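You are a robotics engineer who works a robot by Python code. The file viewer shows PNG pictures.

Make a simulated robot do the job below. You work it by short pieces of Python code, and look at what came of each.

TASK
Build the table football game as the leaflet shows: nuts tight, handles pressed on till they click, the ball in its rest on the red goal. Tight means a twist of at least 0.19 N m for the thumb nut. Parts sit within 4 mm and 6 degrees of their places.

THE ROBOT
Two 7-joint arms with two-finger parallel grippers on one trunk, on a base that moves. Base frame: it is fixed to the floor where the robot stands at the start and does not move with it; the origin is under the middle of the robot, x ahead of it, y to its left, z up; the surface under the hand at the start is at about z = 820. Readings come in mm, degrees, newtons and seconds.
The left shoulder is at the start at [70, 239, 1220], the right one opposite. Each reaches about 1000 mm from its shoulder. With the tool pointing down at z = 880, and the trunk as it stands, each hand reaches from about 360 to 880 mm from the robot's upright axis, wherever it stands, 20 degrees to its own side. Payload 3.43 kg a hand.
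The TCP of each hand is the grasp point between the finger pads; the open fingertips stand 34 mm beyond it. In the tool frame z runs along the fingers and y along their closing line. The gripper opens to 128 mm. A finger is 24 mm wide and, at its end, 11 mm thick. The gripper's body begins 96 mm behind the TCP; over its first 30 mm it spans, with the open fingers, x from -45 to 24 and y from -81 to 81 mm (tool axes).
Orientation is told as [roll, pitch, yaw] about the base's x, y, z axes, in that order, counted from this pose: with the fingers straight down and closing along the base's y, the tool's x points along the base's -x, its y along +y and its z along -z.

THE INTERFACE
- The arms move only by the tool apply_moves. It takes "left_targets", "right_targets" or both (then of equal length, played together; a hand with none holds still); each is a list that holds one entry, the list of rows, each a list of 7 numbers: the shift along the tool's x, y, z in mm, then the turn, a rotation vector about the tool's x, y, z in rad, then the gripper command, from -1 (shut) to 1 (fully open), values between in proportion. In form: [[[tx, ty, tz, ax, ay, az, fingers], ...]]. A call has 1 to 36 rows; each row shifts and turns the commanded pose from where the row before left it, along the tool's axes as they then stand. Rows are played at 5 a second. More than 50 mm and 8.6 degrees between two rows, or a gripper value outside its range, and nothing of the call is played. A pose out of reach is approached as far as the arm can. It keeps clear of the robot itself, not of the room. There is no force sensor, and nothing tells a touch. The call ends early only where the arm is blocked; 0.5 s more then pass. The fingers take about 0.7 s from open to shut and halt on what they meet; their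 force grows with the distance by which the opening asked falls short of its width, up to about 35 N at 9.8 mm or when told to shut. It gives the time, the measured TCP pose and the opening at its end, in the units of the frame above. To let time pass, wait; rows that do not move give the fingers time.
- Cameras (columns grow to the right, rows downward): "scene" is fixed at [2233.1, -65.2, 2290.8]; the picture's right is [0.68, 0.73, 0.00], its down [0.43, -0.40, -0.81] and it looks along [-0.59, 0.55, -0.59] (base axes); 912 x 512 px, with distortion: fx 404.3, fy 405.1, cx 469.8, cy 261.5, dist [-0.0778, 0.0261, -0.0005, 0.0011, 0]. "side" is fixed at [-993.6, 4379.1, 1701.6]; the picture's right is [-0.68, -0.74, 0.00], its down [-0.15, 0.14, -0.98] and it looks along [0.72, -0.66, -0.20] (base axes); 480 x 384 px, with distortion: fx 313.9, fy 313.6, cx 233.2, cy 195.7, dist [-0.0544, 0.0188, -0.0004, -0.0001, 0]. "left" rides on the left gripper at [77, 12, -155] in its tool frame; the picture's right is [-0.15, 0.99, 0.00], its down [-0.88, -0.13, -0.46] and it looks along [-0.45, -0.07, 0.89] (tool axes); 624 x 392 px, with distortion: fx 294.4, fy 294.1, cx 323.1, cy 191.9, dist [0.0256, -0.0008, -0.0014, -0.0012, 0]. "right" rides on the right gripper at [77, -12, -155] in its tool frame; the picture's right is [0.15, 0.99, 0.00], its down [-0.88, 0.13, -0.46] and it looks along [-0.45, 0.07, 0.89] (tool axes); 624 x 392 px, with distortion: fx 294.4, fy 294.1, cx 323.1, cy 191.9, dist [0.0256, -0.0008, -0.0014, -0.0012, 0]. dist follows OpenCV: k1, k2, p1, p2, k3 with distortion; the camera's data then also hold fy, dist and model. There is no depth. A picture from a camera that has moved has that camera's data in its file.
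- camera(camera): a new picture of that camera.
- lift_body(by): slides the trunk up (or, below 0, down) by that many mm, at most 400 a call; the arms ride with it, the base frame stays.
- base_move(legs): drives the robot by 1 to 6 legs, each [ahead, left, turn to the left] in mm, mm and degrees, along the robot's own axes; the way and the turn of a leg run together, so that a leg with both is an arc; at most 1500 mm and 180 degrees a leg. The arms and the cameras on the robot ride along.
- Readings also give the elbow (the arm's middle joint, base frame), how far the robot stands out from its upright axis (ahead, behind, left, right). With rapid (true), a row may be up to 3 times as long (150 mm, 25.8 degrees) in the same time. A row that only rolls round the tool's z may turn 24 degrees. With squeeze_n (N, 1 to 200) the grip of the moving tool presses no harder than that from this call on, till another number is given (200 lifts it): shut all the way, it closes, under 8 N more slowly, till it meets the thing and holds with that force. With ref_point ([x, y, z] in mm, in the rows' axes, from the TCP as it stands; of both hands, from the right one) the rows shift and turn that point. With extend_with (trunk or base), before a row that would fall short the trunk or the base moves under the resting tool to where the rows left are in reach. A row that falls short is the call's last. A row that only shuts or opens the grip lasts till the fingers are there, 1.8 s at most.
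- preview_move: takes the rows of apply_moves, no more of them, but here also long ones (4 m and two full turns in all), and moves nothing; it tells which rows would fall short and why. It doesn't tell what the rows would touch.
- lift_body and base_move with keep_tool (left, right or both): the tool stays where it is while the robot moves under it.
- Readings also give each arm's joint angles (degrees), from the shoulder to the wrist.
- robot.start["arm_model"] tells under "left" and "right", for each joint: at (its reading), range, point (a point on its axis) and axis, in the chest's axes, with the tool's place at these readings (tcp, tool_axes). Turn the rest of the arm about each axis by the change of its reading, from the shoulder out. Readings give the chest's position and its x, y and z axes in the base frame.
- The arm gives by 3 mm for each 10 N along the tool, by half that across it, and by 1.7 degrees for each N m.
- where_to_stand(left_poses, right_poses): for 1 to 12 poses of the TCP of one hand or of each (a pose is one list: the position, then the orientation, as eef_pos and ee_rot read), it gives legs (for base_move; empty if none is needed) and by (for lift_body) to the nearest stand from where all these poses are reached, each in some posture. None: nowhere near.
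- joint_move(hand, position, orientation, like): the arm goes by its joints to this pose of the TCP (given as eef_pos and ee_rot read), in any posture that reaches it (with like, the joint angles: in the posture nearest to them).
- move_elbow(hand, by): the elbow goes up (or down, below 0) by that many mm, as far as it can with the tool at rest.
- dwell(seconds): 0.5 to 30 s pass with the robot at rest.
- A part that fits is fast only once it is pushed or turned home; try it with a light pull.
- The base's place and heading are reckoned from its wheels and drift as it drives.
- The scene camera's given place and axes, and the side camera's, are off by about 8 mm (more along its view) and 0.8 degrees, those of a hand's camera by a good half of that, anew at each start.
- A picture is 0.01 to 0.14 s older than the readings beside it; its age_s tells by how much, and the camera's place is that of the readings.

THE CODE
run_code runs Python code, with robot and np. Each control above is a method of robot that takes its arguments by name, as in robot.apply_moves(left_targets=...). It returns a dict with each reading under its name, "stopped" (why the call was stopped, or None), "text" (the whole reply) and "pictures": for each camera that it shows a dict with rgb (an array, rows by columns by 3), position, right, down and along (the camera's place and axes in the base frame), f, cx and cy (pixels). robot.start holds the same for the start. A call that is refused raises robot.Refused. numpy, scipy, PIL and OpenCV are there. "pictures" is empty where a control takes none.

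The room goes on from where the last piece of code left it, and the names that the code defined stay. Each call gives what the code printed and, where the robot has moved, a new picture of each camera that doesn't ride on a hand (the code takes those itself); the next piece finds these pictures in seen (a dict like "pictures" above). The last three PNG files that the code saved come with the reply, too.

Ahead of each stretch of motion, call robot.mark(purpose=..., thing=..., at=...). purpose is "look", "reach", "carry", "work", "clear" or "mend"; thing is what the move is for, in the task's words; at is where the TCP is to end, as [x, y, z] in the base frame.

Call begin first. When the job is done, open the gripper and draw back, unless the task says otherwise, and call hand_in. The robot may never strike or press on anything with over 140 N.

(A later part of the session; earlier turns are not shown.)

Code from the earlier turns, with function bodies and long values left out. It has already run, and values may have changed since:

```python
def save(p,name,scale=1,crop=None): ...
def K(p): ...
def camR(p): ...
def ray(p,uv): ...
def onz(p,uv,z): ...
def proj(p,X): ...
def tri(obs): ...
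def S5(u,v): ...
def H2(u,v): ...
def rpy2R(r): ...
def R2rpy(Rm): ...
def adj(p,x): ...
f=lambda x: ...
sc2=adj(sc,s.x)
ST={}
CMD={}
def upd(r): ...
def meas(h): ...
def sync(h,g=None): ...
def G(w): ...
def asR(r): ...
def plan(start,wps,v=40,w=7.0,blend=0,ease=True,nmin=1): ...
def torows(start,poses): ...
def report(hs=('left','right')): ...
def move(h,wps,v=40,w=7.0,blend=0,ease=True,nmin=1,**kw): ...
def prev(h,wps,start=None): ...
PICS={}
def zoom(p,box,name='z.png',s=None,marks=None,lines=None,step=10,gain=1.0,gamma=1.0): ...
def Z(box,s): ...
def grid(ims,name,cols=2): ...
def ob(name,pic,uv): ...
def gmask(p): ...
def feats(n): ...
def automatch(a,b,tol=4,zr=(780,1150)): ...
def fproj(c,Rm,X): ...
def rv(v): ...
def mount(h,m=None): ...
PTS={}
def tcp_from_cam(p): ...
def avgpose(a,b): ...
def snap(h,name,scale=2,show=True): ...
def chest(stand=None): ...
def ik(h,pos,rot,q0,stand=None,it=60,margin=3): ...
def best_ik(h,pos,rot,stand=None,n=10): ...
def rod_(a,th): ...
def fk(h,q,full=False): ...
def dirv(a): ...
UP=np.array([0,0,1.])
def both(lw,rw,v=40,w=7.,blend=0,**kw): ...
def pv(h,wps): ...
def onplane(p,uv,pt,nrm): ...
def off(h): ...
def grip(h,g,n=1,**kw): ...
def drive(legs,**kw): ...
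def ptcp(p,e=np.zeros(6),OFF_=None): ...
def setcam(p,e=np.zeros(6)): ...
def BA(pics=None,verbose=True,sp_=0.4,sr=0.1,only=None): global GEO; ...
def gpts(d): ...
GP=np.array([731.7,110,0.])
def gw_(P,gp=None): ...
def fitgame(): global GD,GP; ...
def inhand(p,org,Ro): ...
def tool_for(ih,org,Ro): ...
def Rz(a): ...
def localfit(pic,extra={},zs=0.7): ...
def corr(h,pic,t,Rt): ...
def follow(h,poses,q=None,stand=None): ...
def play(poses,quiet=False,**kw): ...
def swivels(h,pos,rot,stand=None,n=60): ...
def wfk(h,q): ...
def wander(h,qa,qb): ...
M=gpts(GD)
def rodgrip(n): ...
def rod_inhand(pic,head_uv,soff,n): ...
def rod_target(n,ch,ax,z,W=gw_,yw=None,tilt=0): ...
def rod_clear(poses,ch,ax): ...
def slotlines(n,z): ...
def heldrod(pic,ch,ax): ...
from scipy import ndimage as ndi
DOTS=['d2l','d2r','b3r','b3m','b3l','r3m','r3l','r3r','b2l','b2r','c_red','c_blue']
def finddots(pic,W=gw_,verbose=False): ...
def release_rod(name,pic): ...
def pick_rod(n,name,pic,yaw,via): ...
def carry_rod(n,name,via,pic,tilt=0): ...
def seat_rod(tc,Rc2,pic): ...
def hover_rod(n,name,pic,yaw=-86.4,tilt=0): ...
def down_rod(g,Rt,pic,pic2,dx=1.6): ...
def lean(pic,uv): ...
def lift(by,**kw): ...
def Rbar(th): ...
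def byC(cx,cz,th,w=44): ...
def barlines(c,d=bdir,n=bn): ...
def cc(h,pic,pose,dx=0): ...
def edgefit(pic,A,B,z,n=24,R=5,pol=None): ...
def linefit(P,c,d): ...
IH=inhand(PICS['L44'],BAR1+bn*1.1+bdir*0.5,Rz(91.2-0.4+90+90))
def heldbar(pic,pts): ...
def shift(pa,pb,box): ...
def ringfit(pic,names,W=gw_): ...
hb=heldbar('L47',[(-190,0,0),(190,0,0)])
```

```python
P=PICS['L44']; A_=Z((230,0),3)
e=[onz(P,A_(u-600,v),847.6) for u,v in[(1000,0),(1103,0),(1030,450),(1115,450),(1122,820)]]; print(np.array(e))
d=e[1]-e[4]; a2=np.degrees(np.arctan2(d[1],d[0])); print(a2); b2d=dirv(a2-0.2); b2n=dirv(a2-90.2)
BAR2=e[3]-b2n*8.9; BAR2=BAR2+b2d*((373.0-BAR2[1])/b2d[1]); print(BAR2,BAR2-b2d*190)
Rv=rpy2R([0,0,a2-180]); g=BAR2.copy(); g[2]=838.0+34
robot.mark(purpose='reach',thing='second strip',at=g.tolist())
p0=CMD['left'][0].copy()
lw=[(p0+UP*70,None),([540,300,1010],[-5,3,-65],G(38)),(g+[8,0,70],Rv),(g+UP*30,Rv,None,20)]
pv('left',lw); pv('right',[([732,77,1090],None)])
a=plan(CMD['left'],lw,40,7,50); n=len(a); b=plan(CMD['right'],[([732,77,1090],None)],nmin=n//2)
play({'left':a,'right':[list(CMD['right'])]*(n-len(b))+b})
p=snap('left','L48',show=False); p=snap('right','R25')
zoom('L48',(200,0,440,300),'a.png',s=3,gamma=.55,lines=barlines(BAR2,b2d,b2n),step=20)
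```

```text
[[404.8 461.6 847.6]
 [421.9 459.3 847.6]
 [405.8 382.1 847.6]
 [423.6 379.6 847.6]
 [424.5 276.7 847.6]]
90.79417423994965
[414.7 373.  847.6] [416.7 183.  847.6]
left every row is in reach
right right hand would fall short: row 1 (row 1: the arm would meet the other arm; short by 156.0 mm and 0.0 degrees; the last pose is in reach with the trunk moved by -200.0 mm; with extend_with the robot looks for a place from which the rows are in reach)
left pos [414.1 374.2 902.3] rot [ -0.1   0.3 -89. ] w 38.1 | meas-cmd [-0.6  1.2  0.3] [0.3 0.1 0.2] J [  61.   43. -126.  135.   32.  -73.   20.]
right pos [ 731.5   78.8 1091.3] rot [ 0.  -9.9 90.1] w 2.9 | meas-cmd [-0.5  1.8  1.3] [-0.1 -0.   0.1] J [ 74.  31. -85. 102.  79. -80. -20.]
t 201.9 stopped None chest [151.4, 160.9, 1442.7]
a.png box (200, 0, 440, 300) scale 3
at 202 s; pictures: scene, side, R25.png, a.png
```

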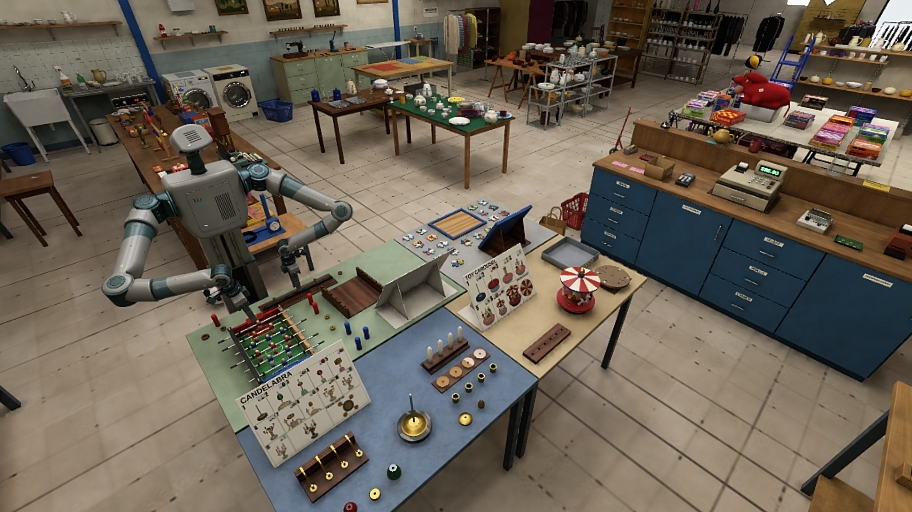

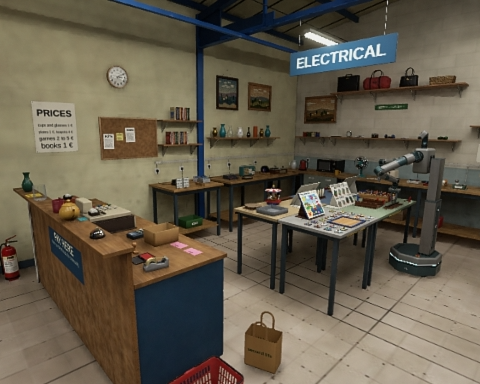

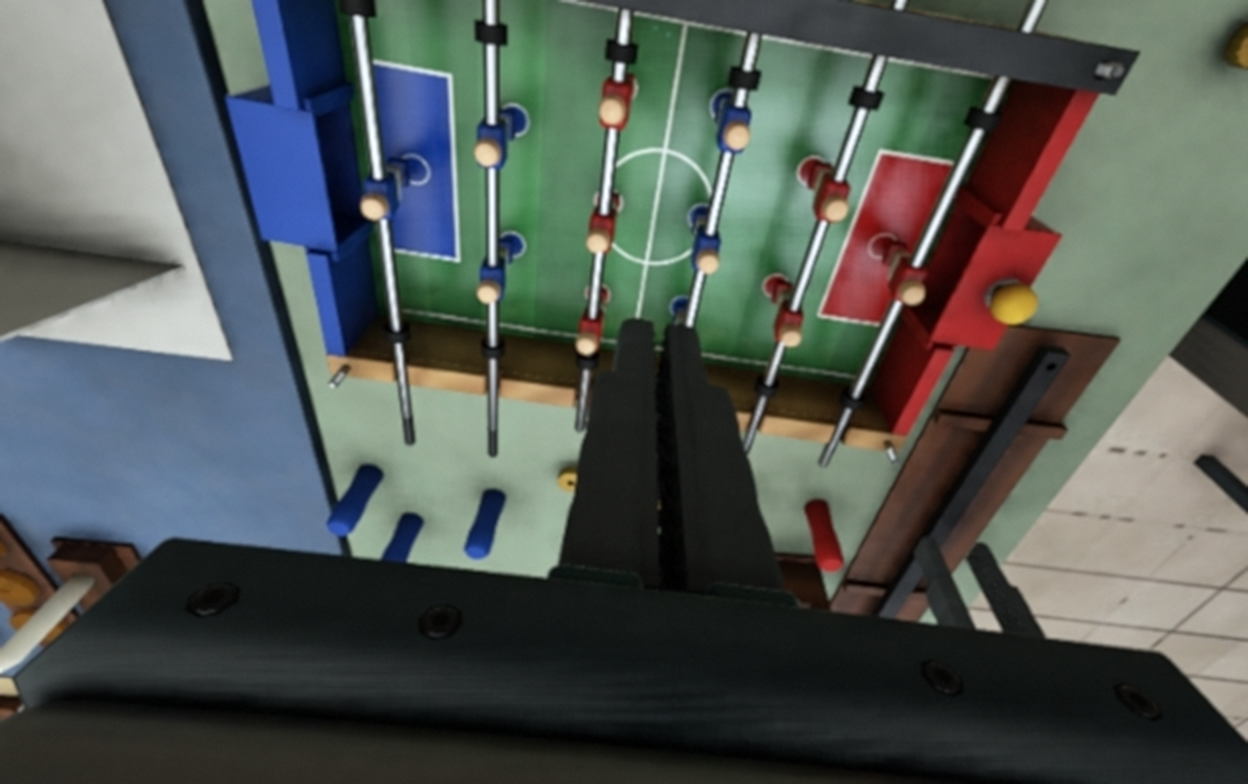

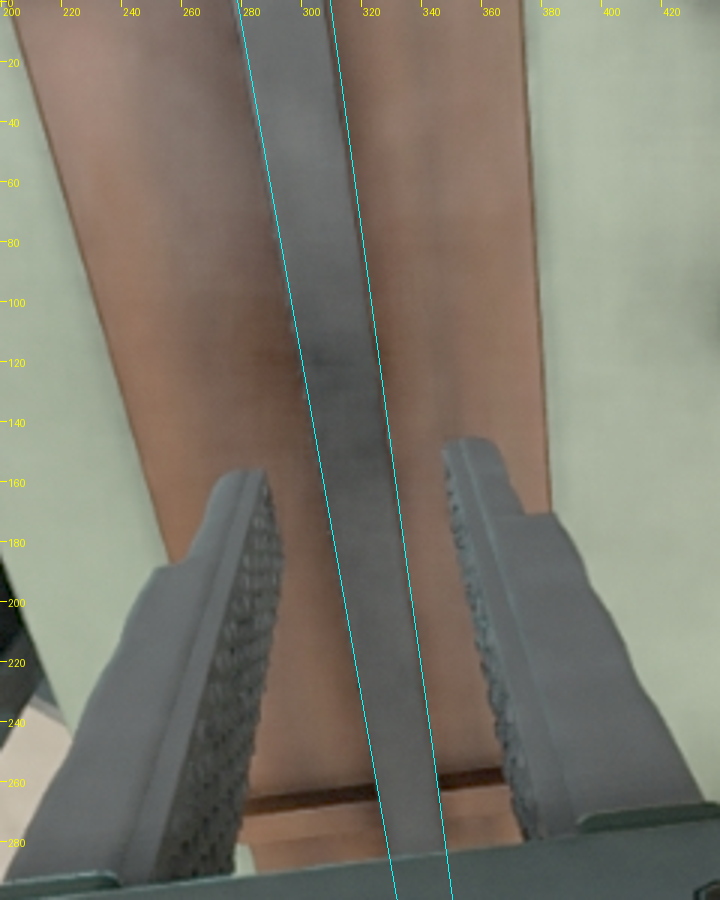

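```python
move('left',[(g+[0,-0.5,0],Rv)],v=12); grip('left',-1)
p=snap('left','L49',show=False); t0,Rt0=p['T']
ih1=IH; c=Rt0.T@(BAR2+b2d*0.5-t0); IH=(np.array([c[0],ih1[0][1]+0.2,c[2]]),ih1[1]@Rz(0.18)); print(IH[0])
t,Rt=tool_for(IH,gw_((1.0,121,940.5)),Rz(GP[2]))
p0=CMD['left'][0].copy()
wps=[(p0+UP*35,None),([485,370,992],Rbar(15)),([640,310,1020],[-4,3,-40]),(t+[-5,5,42],Rt),(t+UP*1,Rt,None,15)]
ps=plan(CMD['left'],wps,35,6,40)
E=np.array([[p+Rm@(IH[0]+IH[1]@[s,0,-10]) for s in(-202,202)] for p,Rm,_ in ps]); print(E.reshape(len(ps),6).round(0)[::2])
r=robot.preview_move(left_targets=[torows(CMD['left'],ps)]); print(len(ps),r['text']); assert 'every row' in r['text'] and E[5:-3,:,2].min()>935
robot.mark(purpose='carry',thing='second strip',at=(t-UP*25).tolist())
play({'left':ps})
p=snap('left','L50',show=False); p=snap('right','R26',show=False)
hb=heldbar('L50',[(-190,0,0),(190,0,0)]); print(hb)
zoom('L50',(170,0,470,300),'a.png',s=3,gamma=.6,lines=[heldbar('L50',[(-202,s,0),(202,s,0)]) for s in(8.8,-8.8)],marks=[gw_(M[k]) for k in M],step=20)
grid([zoom(n,b,None,s=11,gamma=.6) for n in('R25','R26') for b in((140,170,200,215),(415,205,475,250))],'b.png')
```

```text
left pos [414.8 373.8 871.3] rot [ -0.1   0.3 -89. ] w 38.1 | meas-cmd [ 0.1  1.3 -0.7] [0.3 0.1 0.2] J [  59.   42. -126.  131.   31.  -70.   20.]
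t 203.0 stopped None chest [151.4, 160.9, 1442.7]
left pos [415.2 373.5 871.3] rot [ -0.1   0.3 -89. ] w 17.0 | meas-cmd [ 0.5  1.  -0.7] [0.3 0.1 0.2] J [  59.   42. -126.  131.   31.  -70.   20.]
t 203.6 stopped None chest [151.4, 160.9, 1442.7]
[ 0.5 -0.2 23.9]
[[412. 575. 848. 417. 171. 850.]
 [434. 574. 904. 441. 170. 906.]
 [470. 571. 951. 479. 167. 953.]
 [470. 553. 970. 557. 159. 961.]
 [469. 526. 980. 633. 157. 964.]
 [472. 491. 988. 706. 163. 968.]
 [478. 450. 993. 772. 174. 973.]
 [484. 399. 992. 828. 188. 974.]
 [493. 341. 985. 873. 204. 973.]
 [510. 280. 978. 910. 222. 972.]
 [526. 237. 962. 930. 236. 962.]
 [531. 232. 936. 935. 231. 936.]]
24 every row is in reach
left pos [732.6 230.8 966. ] rot [ 0.5  0.2 -0.3] w 17.0 | meas-cmd [-1.5 -0.7  0.6] [ 0.2 -0.  -0.2] J [  76.   20. -107.   90.   76.  -69.   74.]
t 208.9 stopped None chest [153.5, 160.7, 1444.2]
[[542.1 231.9 942.3]
 [922.1 229.5 942.8]]
a.png box (170, 0, 470, 300) scale 3
None box (140, 170, 200, 215) scale 11
None box (415, 205, 475, 250) scale 11
None box (140, 170, 200, 215) scale 11
None box (415, 205, 475, 250) scale 11
at 209 s; pictures: scene, side, a.png, b.png
```

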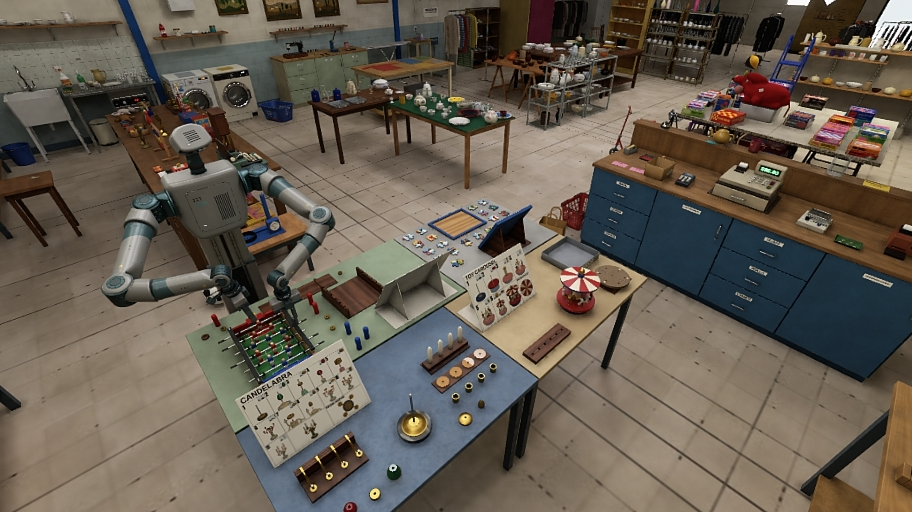

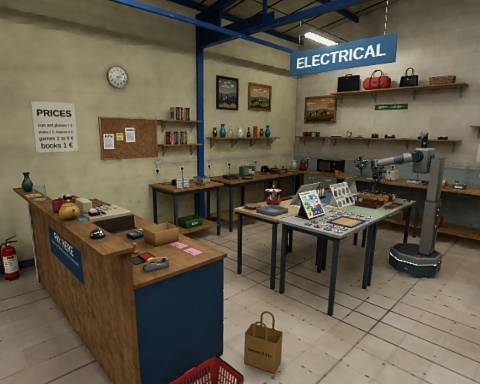

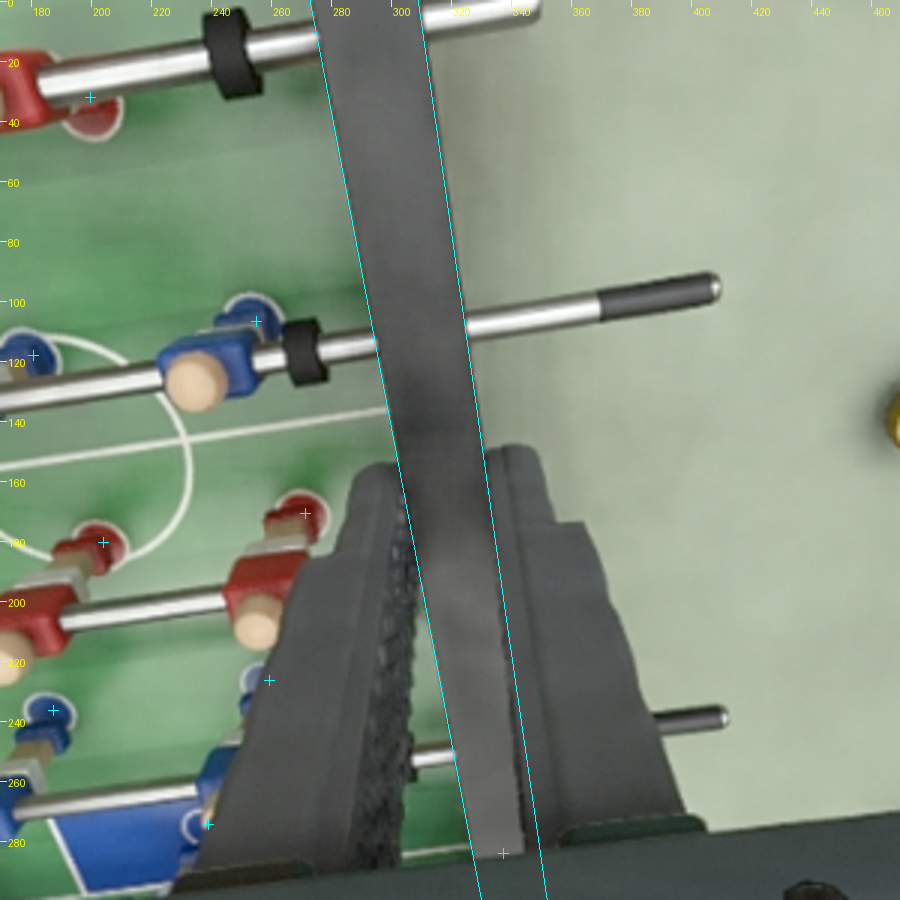

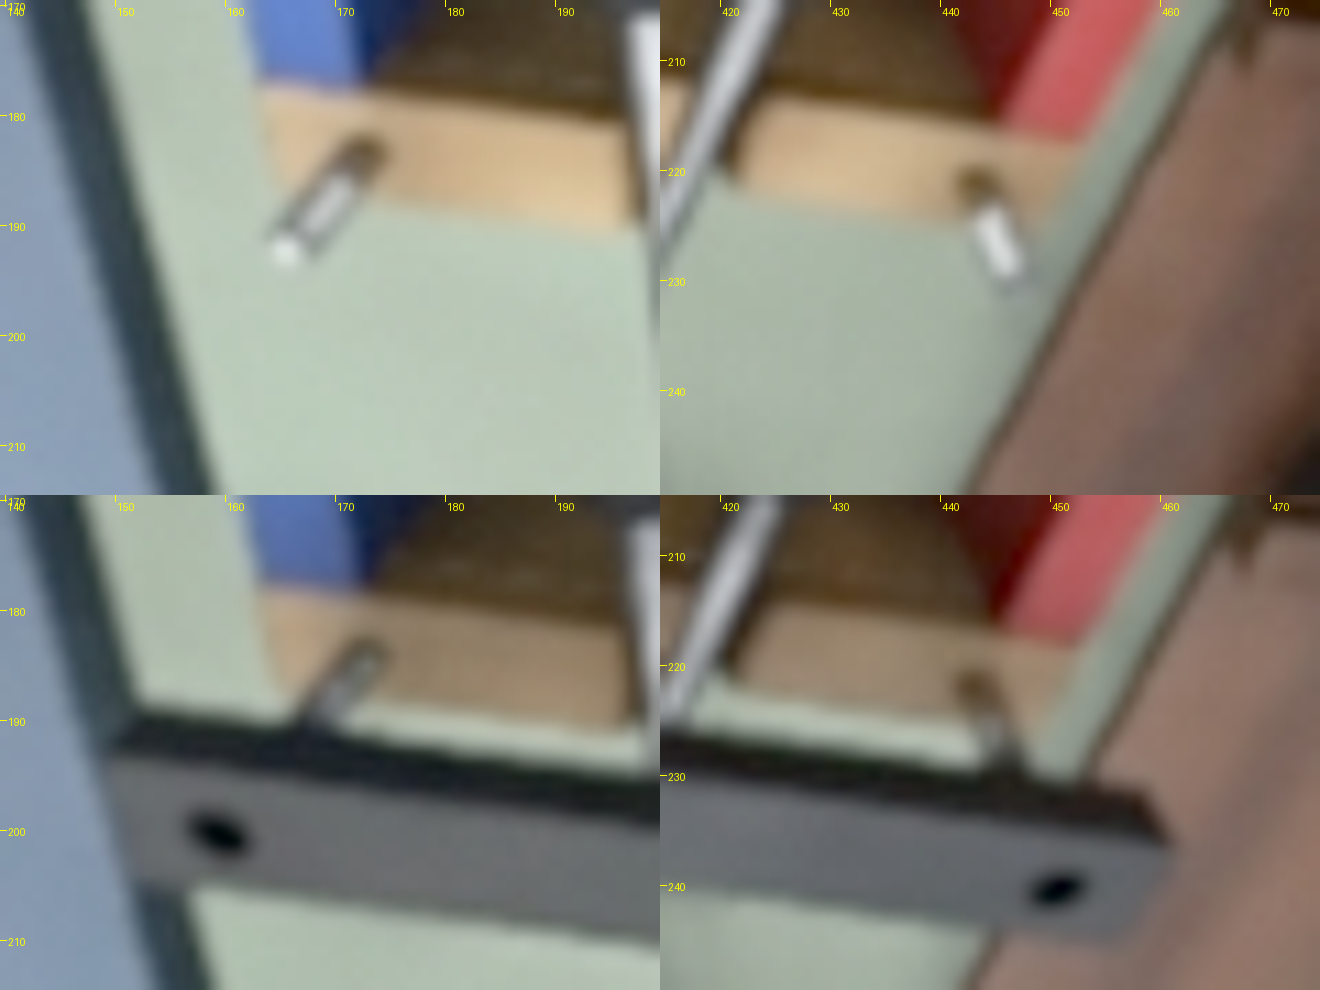

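```python
sf=shift('R25','R26',(156,166,196,186)); sn=shift('R25','R26',(420,205,458,223)); print(sf,sn)
P=PICS['R26']; F_=Z((140,170),11); N_=Z((415,205),11)
Sf=onz(P,F_(286,252)+sf,924.9); Sn=onz(P,N_(1022-660,296)+sn,924.9); Sfb=onz(P,F_(367,152)+sf,905.3); Snb=onz(P,N_(977-660,187)+sn,905.3)
Hf=onz(P,F_(219,834-495),942.8); Hn=onz(P,N_(1058-660,889-495),942.3)
print('studs',Sn,Sf,Snb,Sfb,'\nholes',Hn,Hf,'\nhole-stud',(Hn-(Sn+Snb)/2)[:2],(Hf-(Sf+Sfb)/2)[:2])
ringfit('L50',DOTS); W,yw=localfit('L50')
print('own view: hole-stud',(hb[0]-W((-190,121,0)))[:2],(hb[1]-W((190,121,0)))[:2])
E=edgefit('L50',*heldbar('L50',[(-92,-8.8,0),(-20,-8.8,0)]),942.5,R=2.5); E=np.r_[E,edgefit('L50',*heldbar('L50',[(30,-8.8,0),(90,-8.8,0)]),942.5,R=2.5)]
E2=edgefit('L50',*heldbar('L50',[(-92,8.8,0),(-20,8.8,0)]),942.5,R=2.5); c=hb.mean(0); d=(hb[1]-hb[0])/380
print(np.round(linefit(E,c,d),2).tolist(),np.round(linefit(E2,c,d),2).tolist())
```

```text
[0.  1.1] [0. 1.]
studs [540.4 235.9 924.9] [922.2 233.5 924.9] [540.5 235.2 905.3] [921.2 232.6 905.3] 
holes [542.3 234.  942.3] [921.  230.5 942.8] 
hole-stud [ 1.9 -1.6] [-0.7 -2.5]
d2l [-1.2  1.4] 0.46
d2r [-0.8  1.8] 0.51
b3r [-1.2  0.8] 0.57
b3m [-1.4  0.8] 0.51
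b3l [-1.4  1. ] 0.49
r3m [-1.  1.] 0.62
r3l [-1.2  0.8] 0.58
r3r [-1.2  0.8] 0.72
b2l [-1.4  0.8] 0.32
b2r [-1.4  0.8] 0.72
c_blue [-1.2  1. ] 0.43
L50 game offset [0.75, -1.45, -0.01, -0.07] res px [-0.1  0.  -0.4 -0.6  0.1  0.2  0.2  0.3  0.1  0.2 -0.2 -0.1 -0.1  0.2  0.1  0.   0.3 -0.1  0.  -0.3]
own view: hole-stud [-1.3  1.3] [-1.3  0.2]
[-8.88, 0.03, 0.11, 48.0] [9.08, -0.17, 0.05, 23.0]
at 209 s; pictures: none, as the robot has not moved
```

```python
t=CMD['left'][0]+[-0.7,-0.2,0]; Rt=Rz(0.16)@CMD['left'][1]
move('left',[(t-UP*2,Rt,None,2),(t-UP*13,Rt,None,3)])
p=snap('left','L51',show=False); p=snap('right','R27',show=False)
hb=heldbar('L51',[(-190,0,0),(190,0,0)]); print(hb)
grid([zoom('R27',(140,165,200,225),None,s=11,gamma=.6,marks=hb),zoom('R27',(415,205,475,265),None,s=11,gamma=.6,marks=hb)],'b.png')
```

```text
left pos [733.1 230.5 951.5] rot [0.4 0.2 0.1] w 17.0 | meas-cmd [-0.3 -0.8 -0.9] [ 0.1 -0.   0. ] J [  74.   20. -107.   88.   75.  -68.   74.]
t 210.6 stopped None chest [153.5, 160.7, 1444.2]
[[543.  230.4 927.9]
 [923.  231.  927.8]]
None box (140, 165, 200, 225) scale 11
None box (415, 205, 475, 265) scale 11
at 211 s; pictures: scene, side, b.png
```

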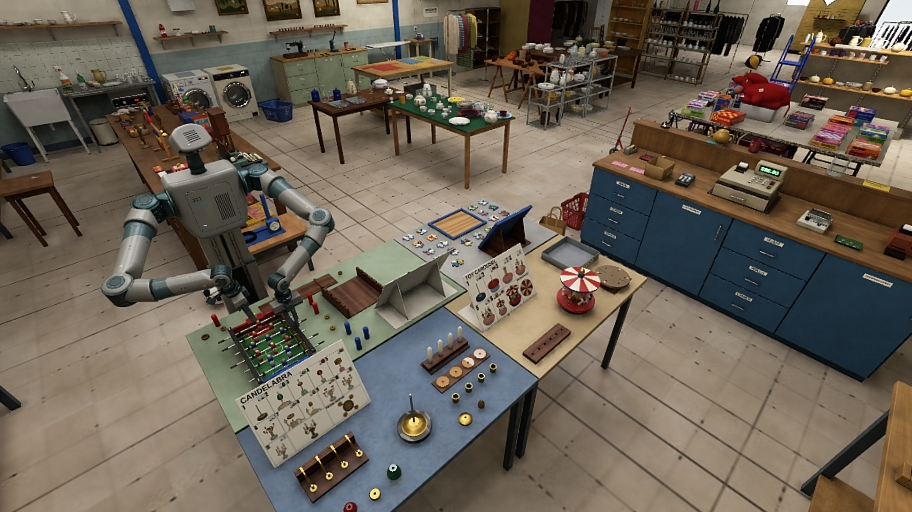

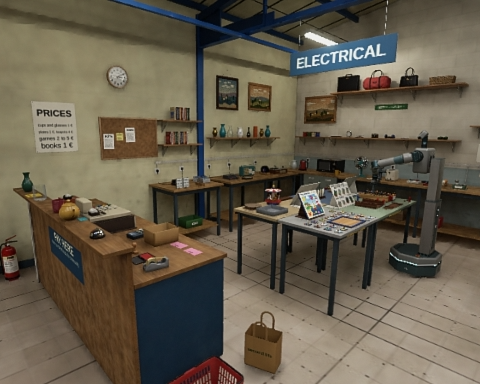

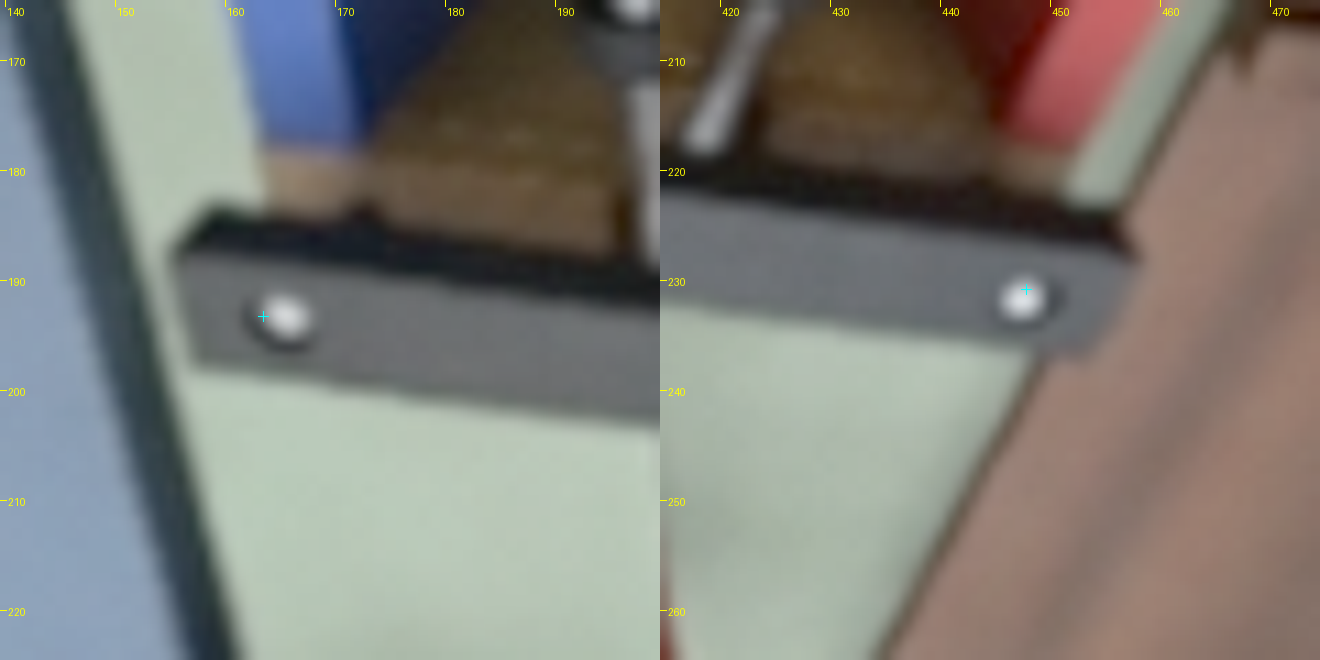

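```python
move('left',[(CMD['left'][0]-UP*9.5,None,None,4)])
robot.mark(purpose='clear',thing='second strip',at=(CMD['left'][0]+UP*70).tolist())
move('left',[(CMD['left'][0],None,G(34),1.0),(CMD['left'][0]+UP*70,None)],quiet=True)
p=snap('right','R28',show=False); p=snap('left','L52')
grid([zoom('R28',(140,165,200,225),None,s=11,gamma=.6),zoom('R28',(415,205,475,265),None,s=11,gamma=.6)],'b.png')
zoom('L17',(435,140,495,195),'c.png',s=12,gamma=.7)
```

```text
left pos [732.7 231.  945.6] rot [ 0.6 -0.4  0.1] w 17.1 | meas-cmd [-0.7 -0.3  2.7] [ 0.3 -0.6  0. ] J [  75.   20. -108.   88.   74.  -67.   74.]
t 211.7 stopped None chest [151.8, 161.3, 1444.1]
None box (140, 165, 200, 225) scale 11
None box (415, 205, 475, 265) scale 11
c.png box (435, 140, 495, 195) scale 12
at 213 s; pictures: scene, side, L52.png, b.png, c.png
```

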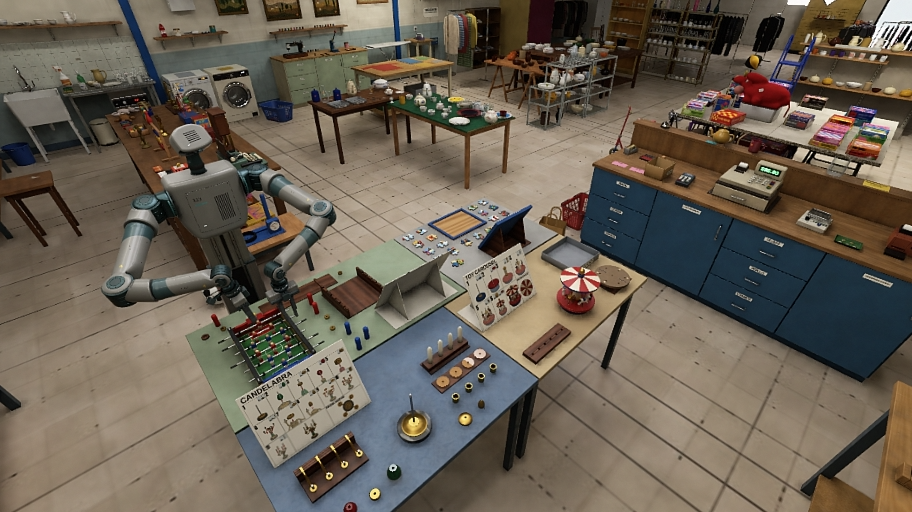

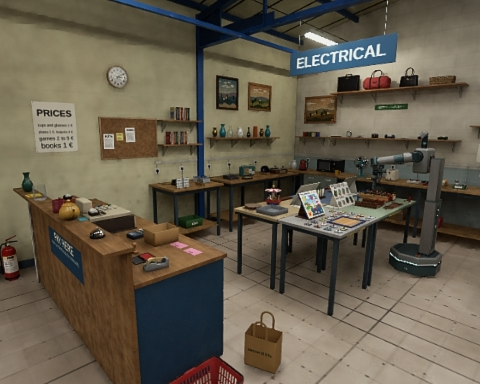

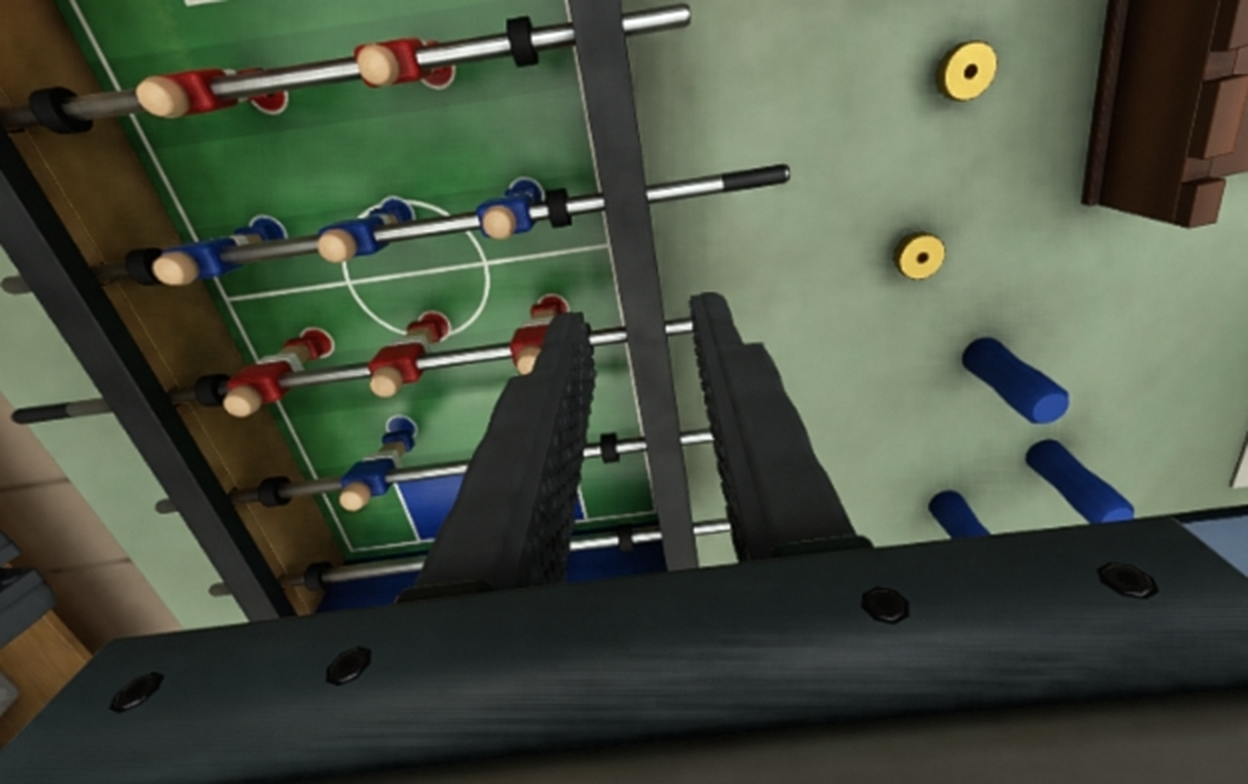

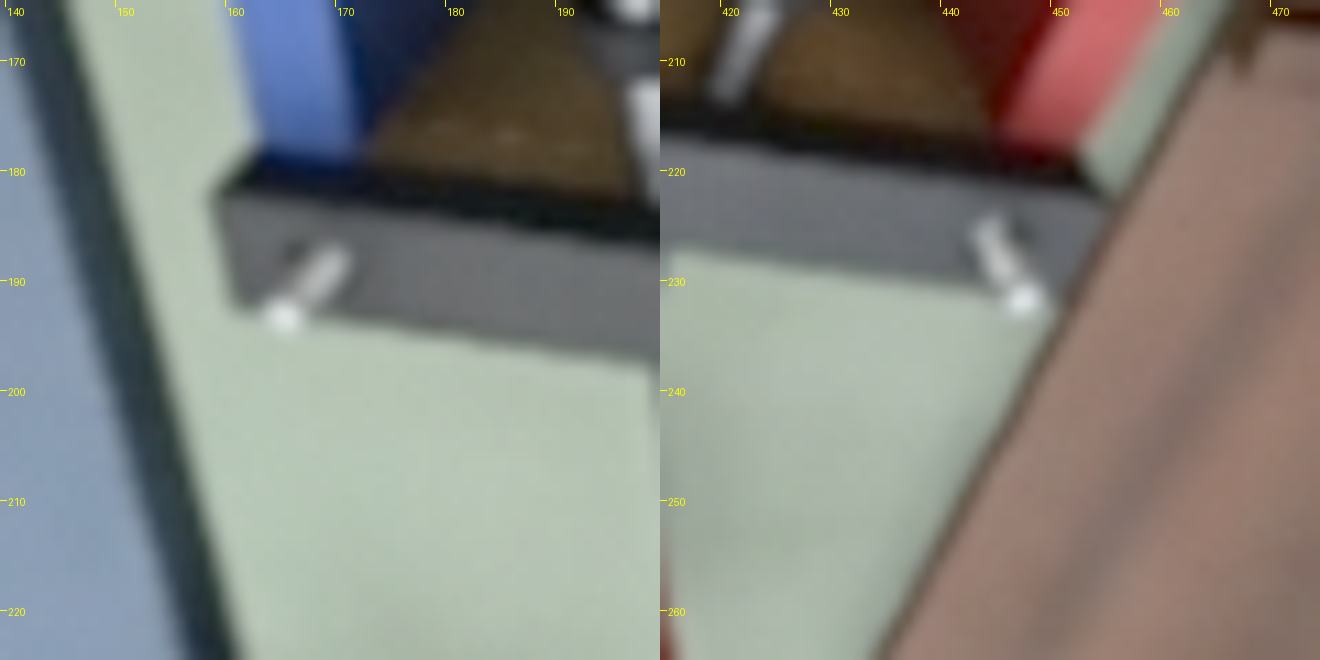

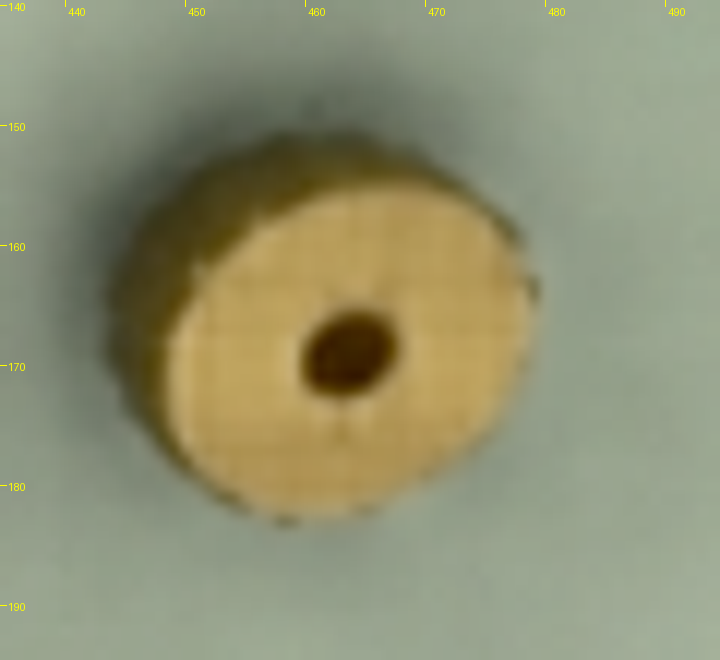

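```python
for z in(1060,1086): print('cand leaflet top',onz(sc2,(235.5,399.5),z),onz(sc2,(341,339),z))
print('base',onz(PICS['R5'],H2(319,361),820),onz(PICS['R19'],H2(140,138),820),onz(PICS['R19'],H2(163,254),820),onz(PICS['R19'],H2(64,470),820))
P=PICS['L52']; print('nut3',onz(P,H2(970,71),834.3),'nut4',onz(P,H2(922,258),834.3),'nut2',onz(PICS['L17'],Z((435,140),12)(349,354),834.3),PTS['nut2'])
print('nut dia',np.linalg.norm(onz(PICS['L17'],Z((435,140),12)(167,380),834.3)-onz(PICS['L17'],Z((435,140),12)(536,320),834.3)))
NUT={1:np.array([411.6,-28.5,834]),2:np.array([399,631,834.]),3:np.array([679.3,403.5,834]),4:np.array([769.6,387,834])}
STUD={'nr':(-190,-121),'nl':(-190,121),'fr':(190,-121),'fl':(190,121)}
def fol(h,wps,q=None,start=None,stand=None):
    q=np.array(ST[h+'_joint angles']) if q is None else q; cur=CMD[h] if start is None else start; out=[]
    for wp in wps:
        ps=plan(cur,[wp],40,8,ease=False); worst=0
        for p,Rm,_ in ps: q,e,el=ik(h,p,Rm,q,stand,30,margin=1); worst=max(worst,e)
        cur=ps[-1]; print('  ',np.array(cur[0]).round(0),R2rpy(cur[1]).round(0),'J',q.round(0),'err',round(worst,1),'elbow',el.round(0))
    return q,cur
print('right'); q,cur=fol('right',[([560,-10,1000],[0,0,130]),(NUT[1]+[15,0,80],[0,0,180]),(NUT[1]+UP*22,None),(NUT[1]+[20,0,90],None),([560,-20,1010],None)])
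for dz in(225,120): fol('right',[(gw_((190,-121,965)),[0,0,200])],q,cur,(147,160,0,dz))
fol('right',[(gw_((-190,-121,965)),[0,0,200])],q,cur)
print('left'); q,cur=fol('left',[([560,480,1000],[0,0,50]),(NUT[2]+[5,0,80],[0,0,85]),(NUT[2]+UP*22,None),(NUT[2]+[10,0,100],None),([520,400,1010],None),(gw_((-190,121,965)),[0,0,75])])
```

```text
cand leaflet top [1079.  -112.4 1060. ] [1076.1  311.2 1060. ]
cand leaflet top [1103.3 -111.4 1086. ] [1100.5  303.1 1086. ]
base [1073.1 -114.8  820. ] [1070.5 -111.6  820. ] [1084.   -27.1  820. ] [1253.5  229.5  820. ]
nut3 [679.6 403.9 834.3] nut4 [770.7 387.5 834.3] nut2 [397.8 631.2 834.3] [399.1 631.  835.2]
nut dia 24.336276238192323
right
   [ 560.  -10. 1000.] [  0.   0. 130.] J [  67.   41. -101.  128.   60.  -81.  -40.] err 0.0 elbow [ 533. -340. 1304.]
   [427. -28. 914.] [  0.   0. 180.] J [  60.   41. -120.  135.   36.  -76.  -72.] err 0.0 elbow [ 507. -339. 1256.]
   [412. -28. 856.] [  0.   0. 180.] J [  54.   39. -122.  128.   31.  -72.  -72.] err 0.0 elbow [ 491. -330. 1222.]
   [432. -28. 924.] [  0.   0. 180.] J [  61.   41. -120.  136.   38.  -77.  -72.] err 0.0 elbow [ 510. -341. 1263.]
   [ 560.  -20. 1010.] [  0.   0. 180.] J [  78.   41. -113.  129.   63.  -73.  -86.] err 0.0 elbow [ 553. -339. 1358.]
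   [922. -11. 965.] [   0.    0. -160.] J [  74.   11. -100.   38.   90.  -69. -171.] err 2.8 elbow [ 626. -131. 1320.]
   [922. -11. 965.] [   0.    0. -160.] J [  83.   16. -103.   51.   94.  -75. -165.] err 0.2 elbow [ 635. -169. 1286.]
   [542. -10. 965.] [   0.    0. -160.] J [  75.   38. -118.  127.   56.  -69. -102.] err 0.0 elbow [ 561. -320. 1336.]
left
   [ 560.  480. 1000.] [ 0.  0. 50.] J [  74.   62. -109.  127.   62.  -69.  121.] err 0.0 elbow [ 434.  763. 1373.]
   [404. 631. 914.] [ 0.  0. 85.] J [  57.   85. -116.  125.   43.  -47.  145.] err 0.0 elbow [ 269.  821. 1395.]
   [399. 631. 856.] [ 0.  0. 85.] J [  52.   78. -118.  117.   37.  -42.  152.] err 0.0 elbow [ 301.  811. 1361.]
   [409. 631. 934.] [ 0.  0. 85.] J [  60.   86. -116.  127.   46.  -50.  143.] err 0.0 elbow [ 260.  823. 1405.]
   [ 520.  400. 1010.] [ 0.  0. 85.] J [ 62.  54. -97. 135.  57. -82. 170.] err 0.0 elbow [ 462.  727. 1312.]
   [543. 232. 965.] [ 0.  0. 75.] J [ 56.  28. -93. 122.  54. -90. 170.] err 0.0 elbow [ 543.  569. 1220.]
at 213 s; pictures: none, as the robot has not moved
```

```python
NUT[2]=np.array([398.3,631.1,834.]); NUT[3]=np.array([679.6,403.9,834]); NUT[4]=np.array([770.5,387.4,834])
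robot.mark(purpose='reach',thing='thumb nuts',at=(NUT[1]+UP*22).tolist())
lw=[([560,480,1000],[0,0,35],G(44)),(NUT[2]+[25,-15,100],[0,0,55]),(NUT[2]+UP*55,None,None,20)]
rw=[([560,-10,1010],[0,0,130],G(42)),(NUT[1]+[25,0,100],[0,0,180]),(NUT[1]+UP*55,None,None,20)]
pv('left',lw); pv('right',rw)
both(lw,rw,blend=50)
snap('left','L53',show=False); snap('right','R29',show=False)
grid([zoom('L53',(260,100,400,220),None,s=5,gamma=.7,marks=[NUT[2]],step=20),zoom('R29',(260,100,400,220),None,s=5,gamma=.7,marks=[NUT[1]],step=20)],'a.png')
```

```text
left every row is in reach
right every row is in reach
left pos [397.8 630.7 889. ] rot [ 0.3  0.1 55.1] w 44.1 | meas-cmd [-0.5 -0.4  0. ] [0.1 0.3 0.1] J [  55.   82. -118.  123.   40.  -46.  119.]
right pos [412.7 -26.6 889.7] rot [  0.1   0.1 179.9] w 42.1 | meas-cmd [1.1 1.9 0.7] [-0.1 -0.1 -0.1] J [  56.   40. -121.  133.   33.  -76.  -72.]
t 217.7 stopped None chest [148.7, 162.2, 1443.5]
None box (260, 100, 400, 220) scale 5
None box (260, 100, 400, 220) scale 5
at 218 s; pictures: scene, side, a.png
```

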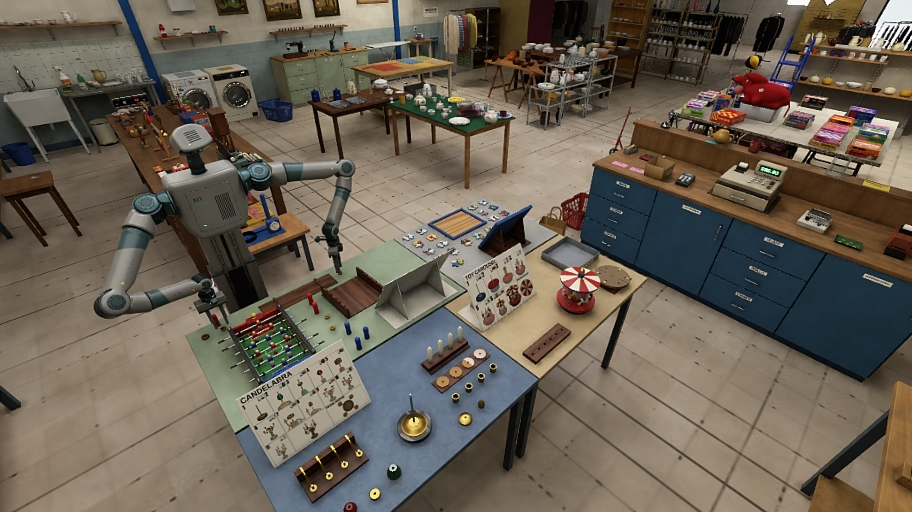

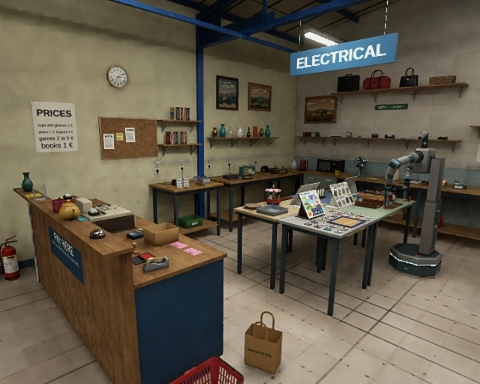

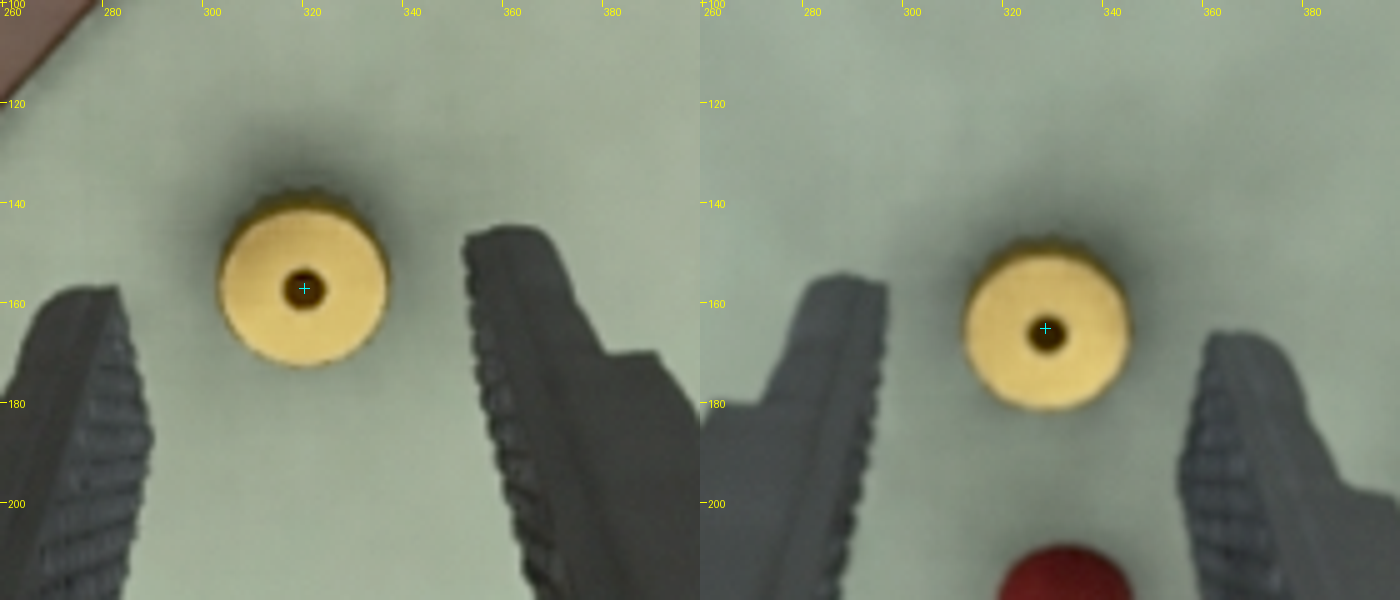

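```python
def findhole(pic,uv0,r=7):
    p=PICS[pic]; u,v=int(round(uv0[0])),int(round(uv0[1])); g=p['rgb'][v-r:v+r+1,u-r:u+r+1,:2].astype(float).mean(2)
    hi=np.percentile(g,75); lo=g.min(); w=np.clip((hi*0.85+lo*0.15-g)/(0.55*(hi-lo)),0,1)
    lab,n=ndi.label(w>0.1); w=w*(lab==lab[np.unravel_index(g.argmin(),g.shape)])
    yy,xx=np.mgrid[-r:r+1,-r:r+1]; return np.array([u+(w*xx).sum()/w.sum(),v+(w*yy).sum()/w.sum()])
tg={}
for h,pic,k in(('left','L53',2),('right','R29',1)):
    uv=findhole(pic,proj(PICS[pic],NUT[k])); X=onz(PICS[pic],uv,834); print(uv,X); NUT[k]=X
    tg[h]=CMD[h][0]+(X+UP*22.5-PICS[pic]['T'][0])
both([(tg['left'],None,G(36))],[(tg['right'],None,G(36))],v=14)
for h,k in(('left',2),('right',1)): print(h,meas(h)[1].T@(NUT[k]-meas(h)[0]))
```

```text
[320.4 157.4] [398.5 631.1 834. ]
[329.  166.4] [410.7 -28.8 834. ]
left pos [397.8 632.3 855.8] rot [ 0.3 -0.1 55. ] w 36.3 | meas-cmd [-1.3 -0.  -0.1] [0.3 0.2 0. ] J [  55.   78. -122.  118.   37.  -42.  123.]
right pos [410.2 -29.9 856. ] rot [ -0.1   0.2 179.8] w 36.0 | meas-cmd [-0.1  0.6 -0.4] [ 0.1 -0.2 -0.2] J [  54.   40. -122.  128.   30.  -72.  -72.]
t 219.2 stopped None chest [149.8, 161.9, 1443.4]
left [ 0.6 -1.3 21.8]
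right [ 0.4 -1.1 22. ]
at 219 s; pictures: scene, side
```

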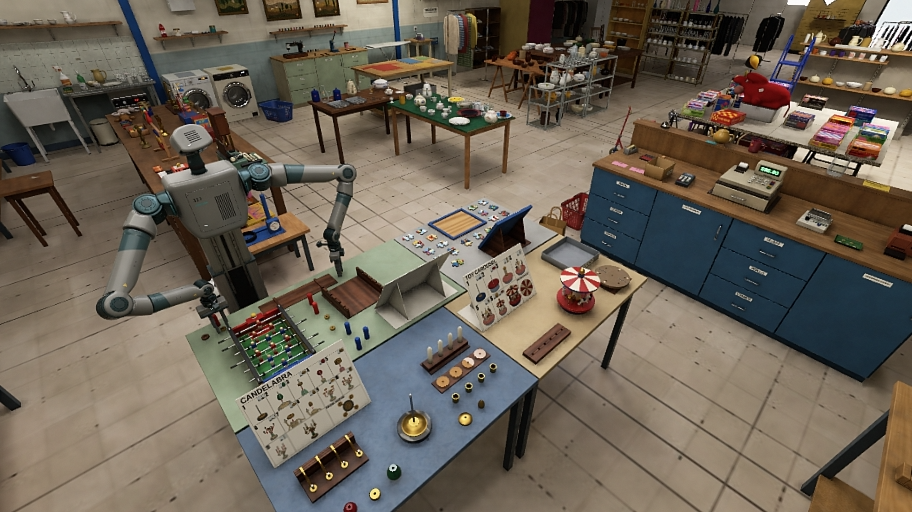

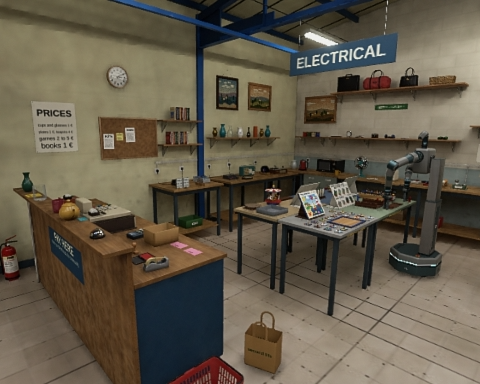

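```python
play({h:[[CMD[h][0],CMD[h][1],-1]] for h in CMD})
NH={}
def nut_inhand(h,pic):
    p=snap(h,pic,show=False); t0,Rt0=p['T']; uv=findhole(pic,proj(p,t0+Rt0@[0,0,t0[2]-834]),8); X=onz(p,uv,834); NH[h]=Rt0.T@(X-t0); print(h,'nut in hand',NH[h],uv)
nut_inhand('left','L54'); nut_inhand('right','R30')
sl=gw_((-190,121,1098)); sr=gw_((190,-121,1098))
lw=[(CMD['left'][0]+[20,-5,85],None),([520,440,1050],None),(sl,[0,0,60])]
rw=[(CMD['right'][0]+[20,0,85],None),([540,-40,1040],None),(sr,[0,0,188])]
pv('left',lw); pv('right',rw)
robot.mark(purpose='carry',thing='thumb nuts',at=gw_((-190,121,963)).tolist())
both(lw,rw,blend=50)
lift(-100)
snap('left','L55',show=False); snap('right','R31',show=False)
grid([zoom('L55',(240,90,400,230),None,s=5,gamma=.7,marks=[gw_(M['stud_nl_top'])],step=20),zoom('R31',(240,90,400,230),None,s=5,gamma=.7,marks=[gw_(M['stud_fr_top'])],step=20)],'a.png')
```

```text
left pos [398.  632.5 855.7] rot [ 0.3  0.  55. ] w 24.5 | meas-cmd [-1.1  0.2 -0.2] [ 0.2  0.2 -0. ] J [  55.   78. -122.  118.   37.  -42.  123.]
right pos [410.3 -29.8 855.8] rot [  0.    0.2 179.8] w 24.8 | meas-cmd [ 0.   0.7 -0.6] [-0.  -0.2 -0.2] J [  54.   40. -122.  128.   30.  -72.  -72.]
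t 219.8 stopped None chest [149.7, 161.9, 1443.5]
left nut in hand [ 0.8 -0.2 22.1] [319.9 172.6]
right nut in hand [ 0.5  0.  22.3] [327.4 181.8]
left every row is in reach
right every row is in reach
left pos [ 542.4  231.1 1097.7] rot [ 0.   0.  60.1] w 24.5 | meas-cmd [-0.1 -0.7 -0.3] [0.  0.  0.1] J [ 78.  26. -98. 132.  73. -87. 167.]
right pos [ 921.3   -9.8 1100.7] rot [   0.1    0.1 -171.8] w 24.8 | meas-cmd [-0.7  1.2  2.7] [-0.1 -0.1  0.2] J [  85.   18. -100.   55.   93.  -78. -151.]
t 225.0 stopped None chest [152.4, 161.9, 1447.1]
left pos [541.4 232.2 999.5] rot [ 0.   0.  60.1] w 24.5 | meas-cmd [0. 0. 0.] [0. 0. 0.] J [ 78.  26. -98. 132.  73. -87. 167.]
right pos [ 921.3   -9.3 1001.6] rot [   0.1    0.1 -171.8] w 24.8 | meas-cmd [0. 0. 0.] [0. 0. 0.] J [  85.   18. -100.   55.   93.  -78. -151.]
t 226.9 stopped None chest [151.9, 159.5, 1347.6]
None box (240, 90, 400, 230) scale 5
None box (240, 90, 400, 230) scale 5
at 227 s; pictures: scene, side, a.png
```

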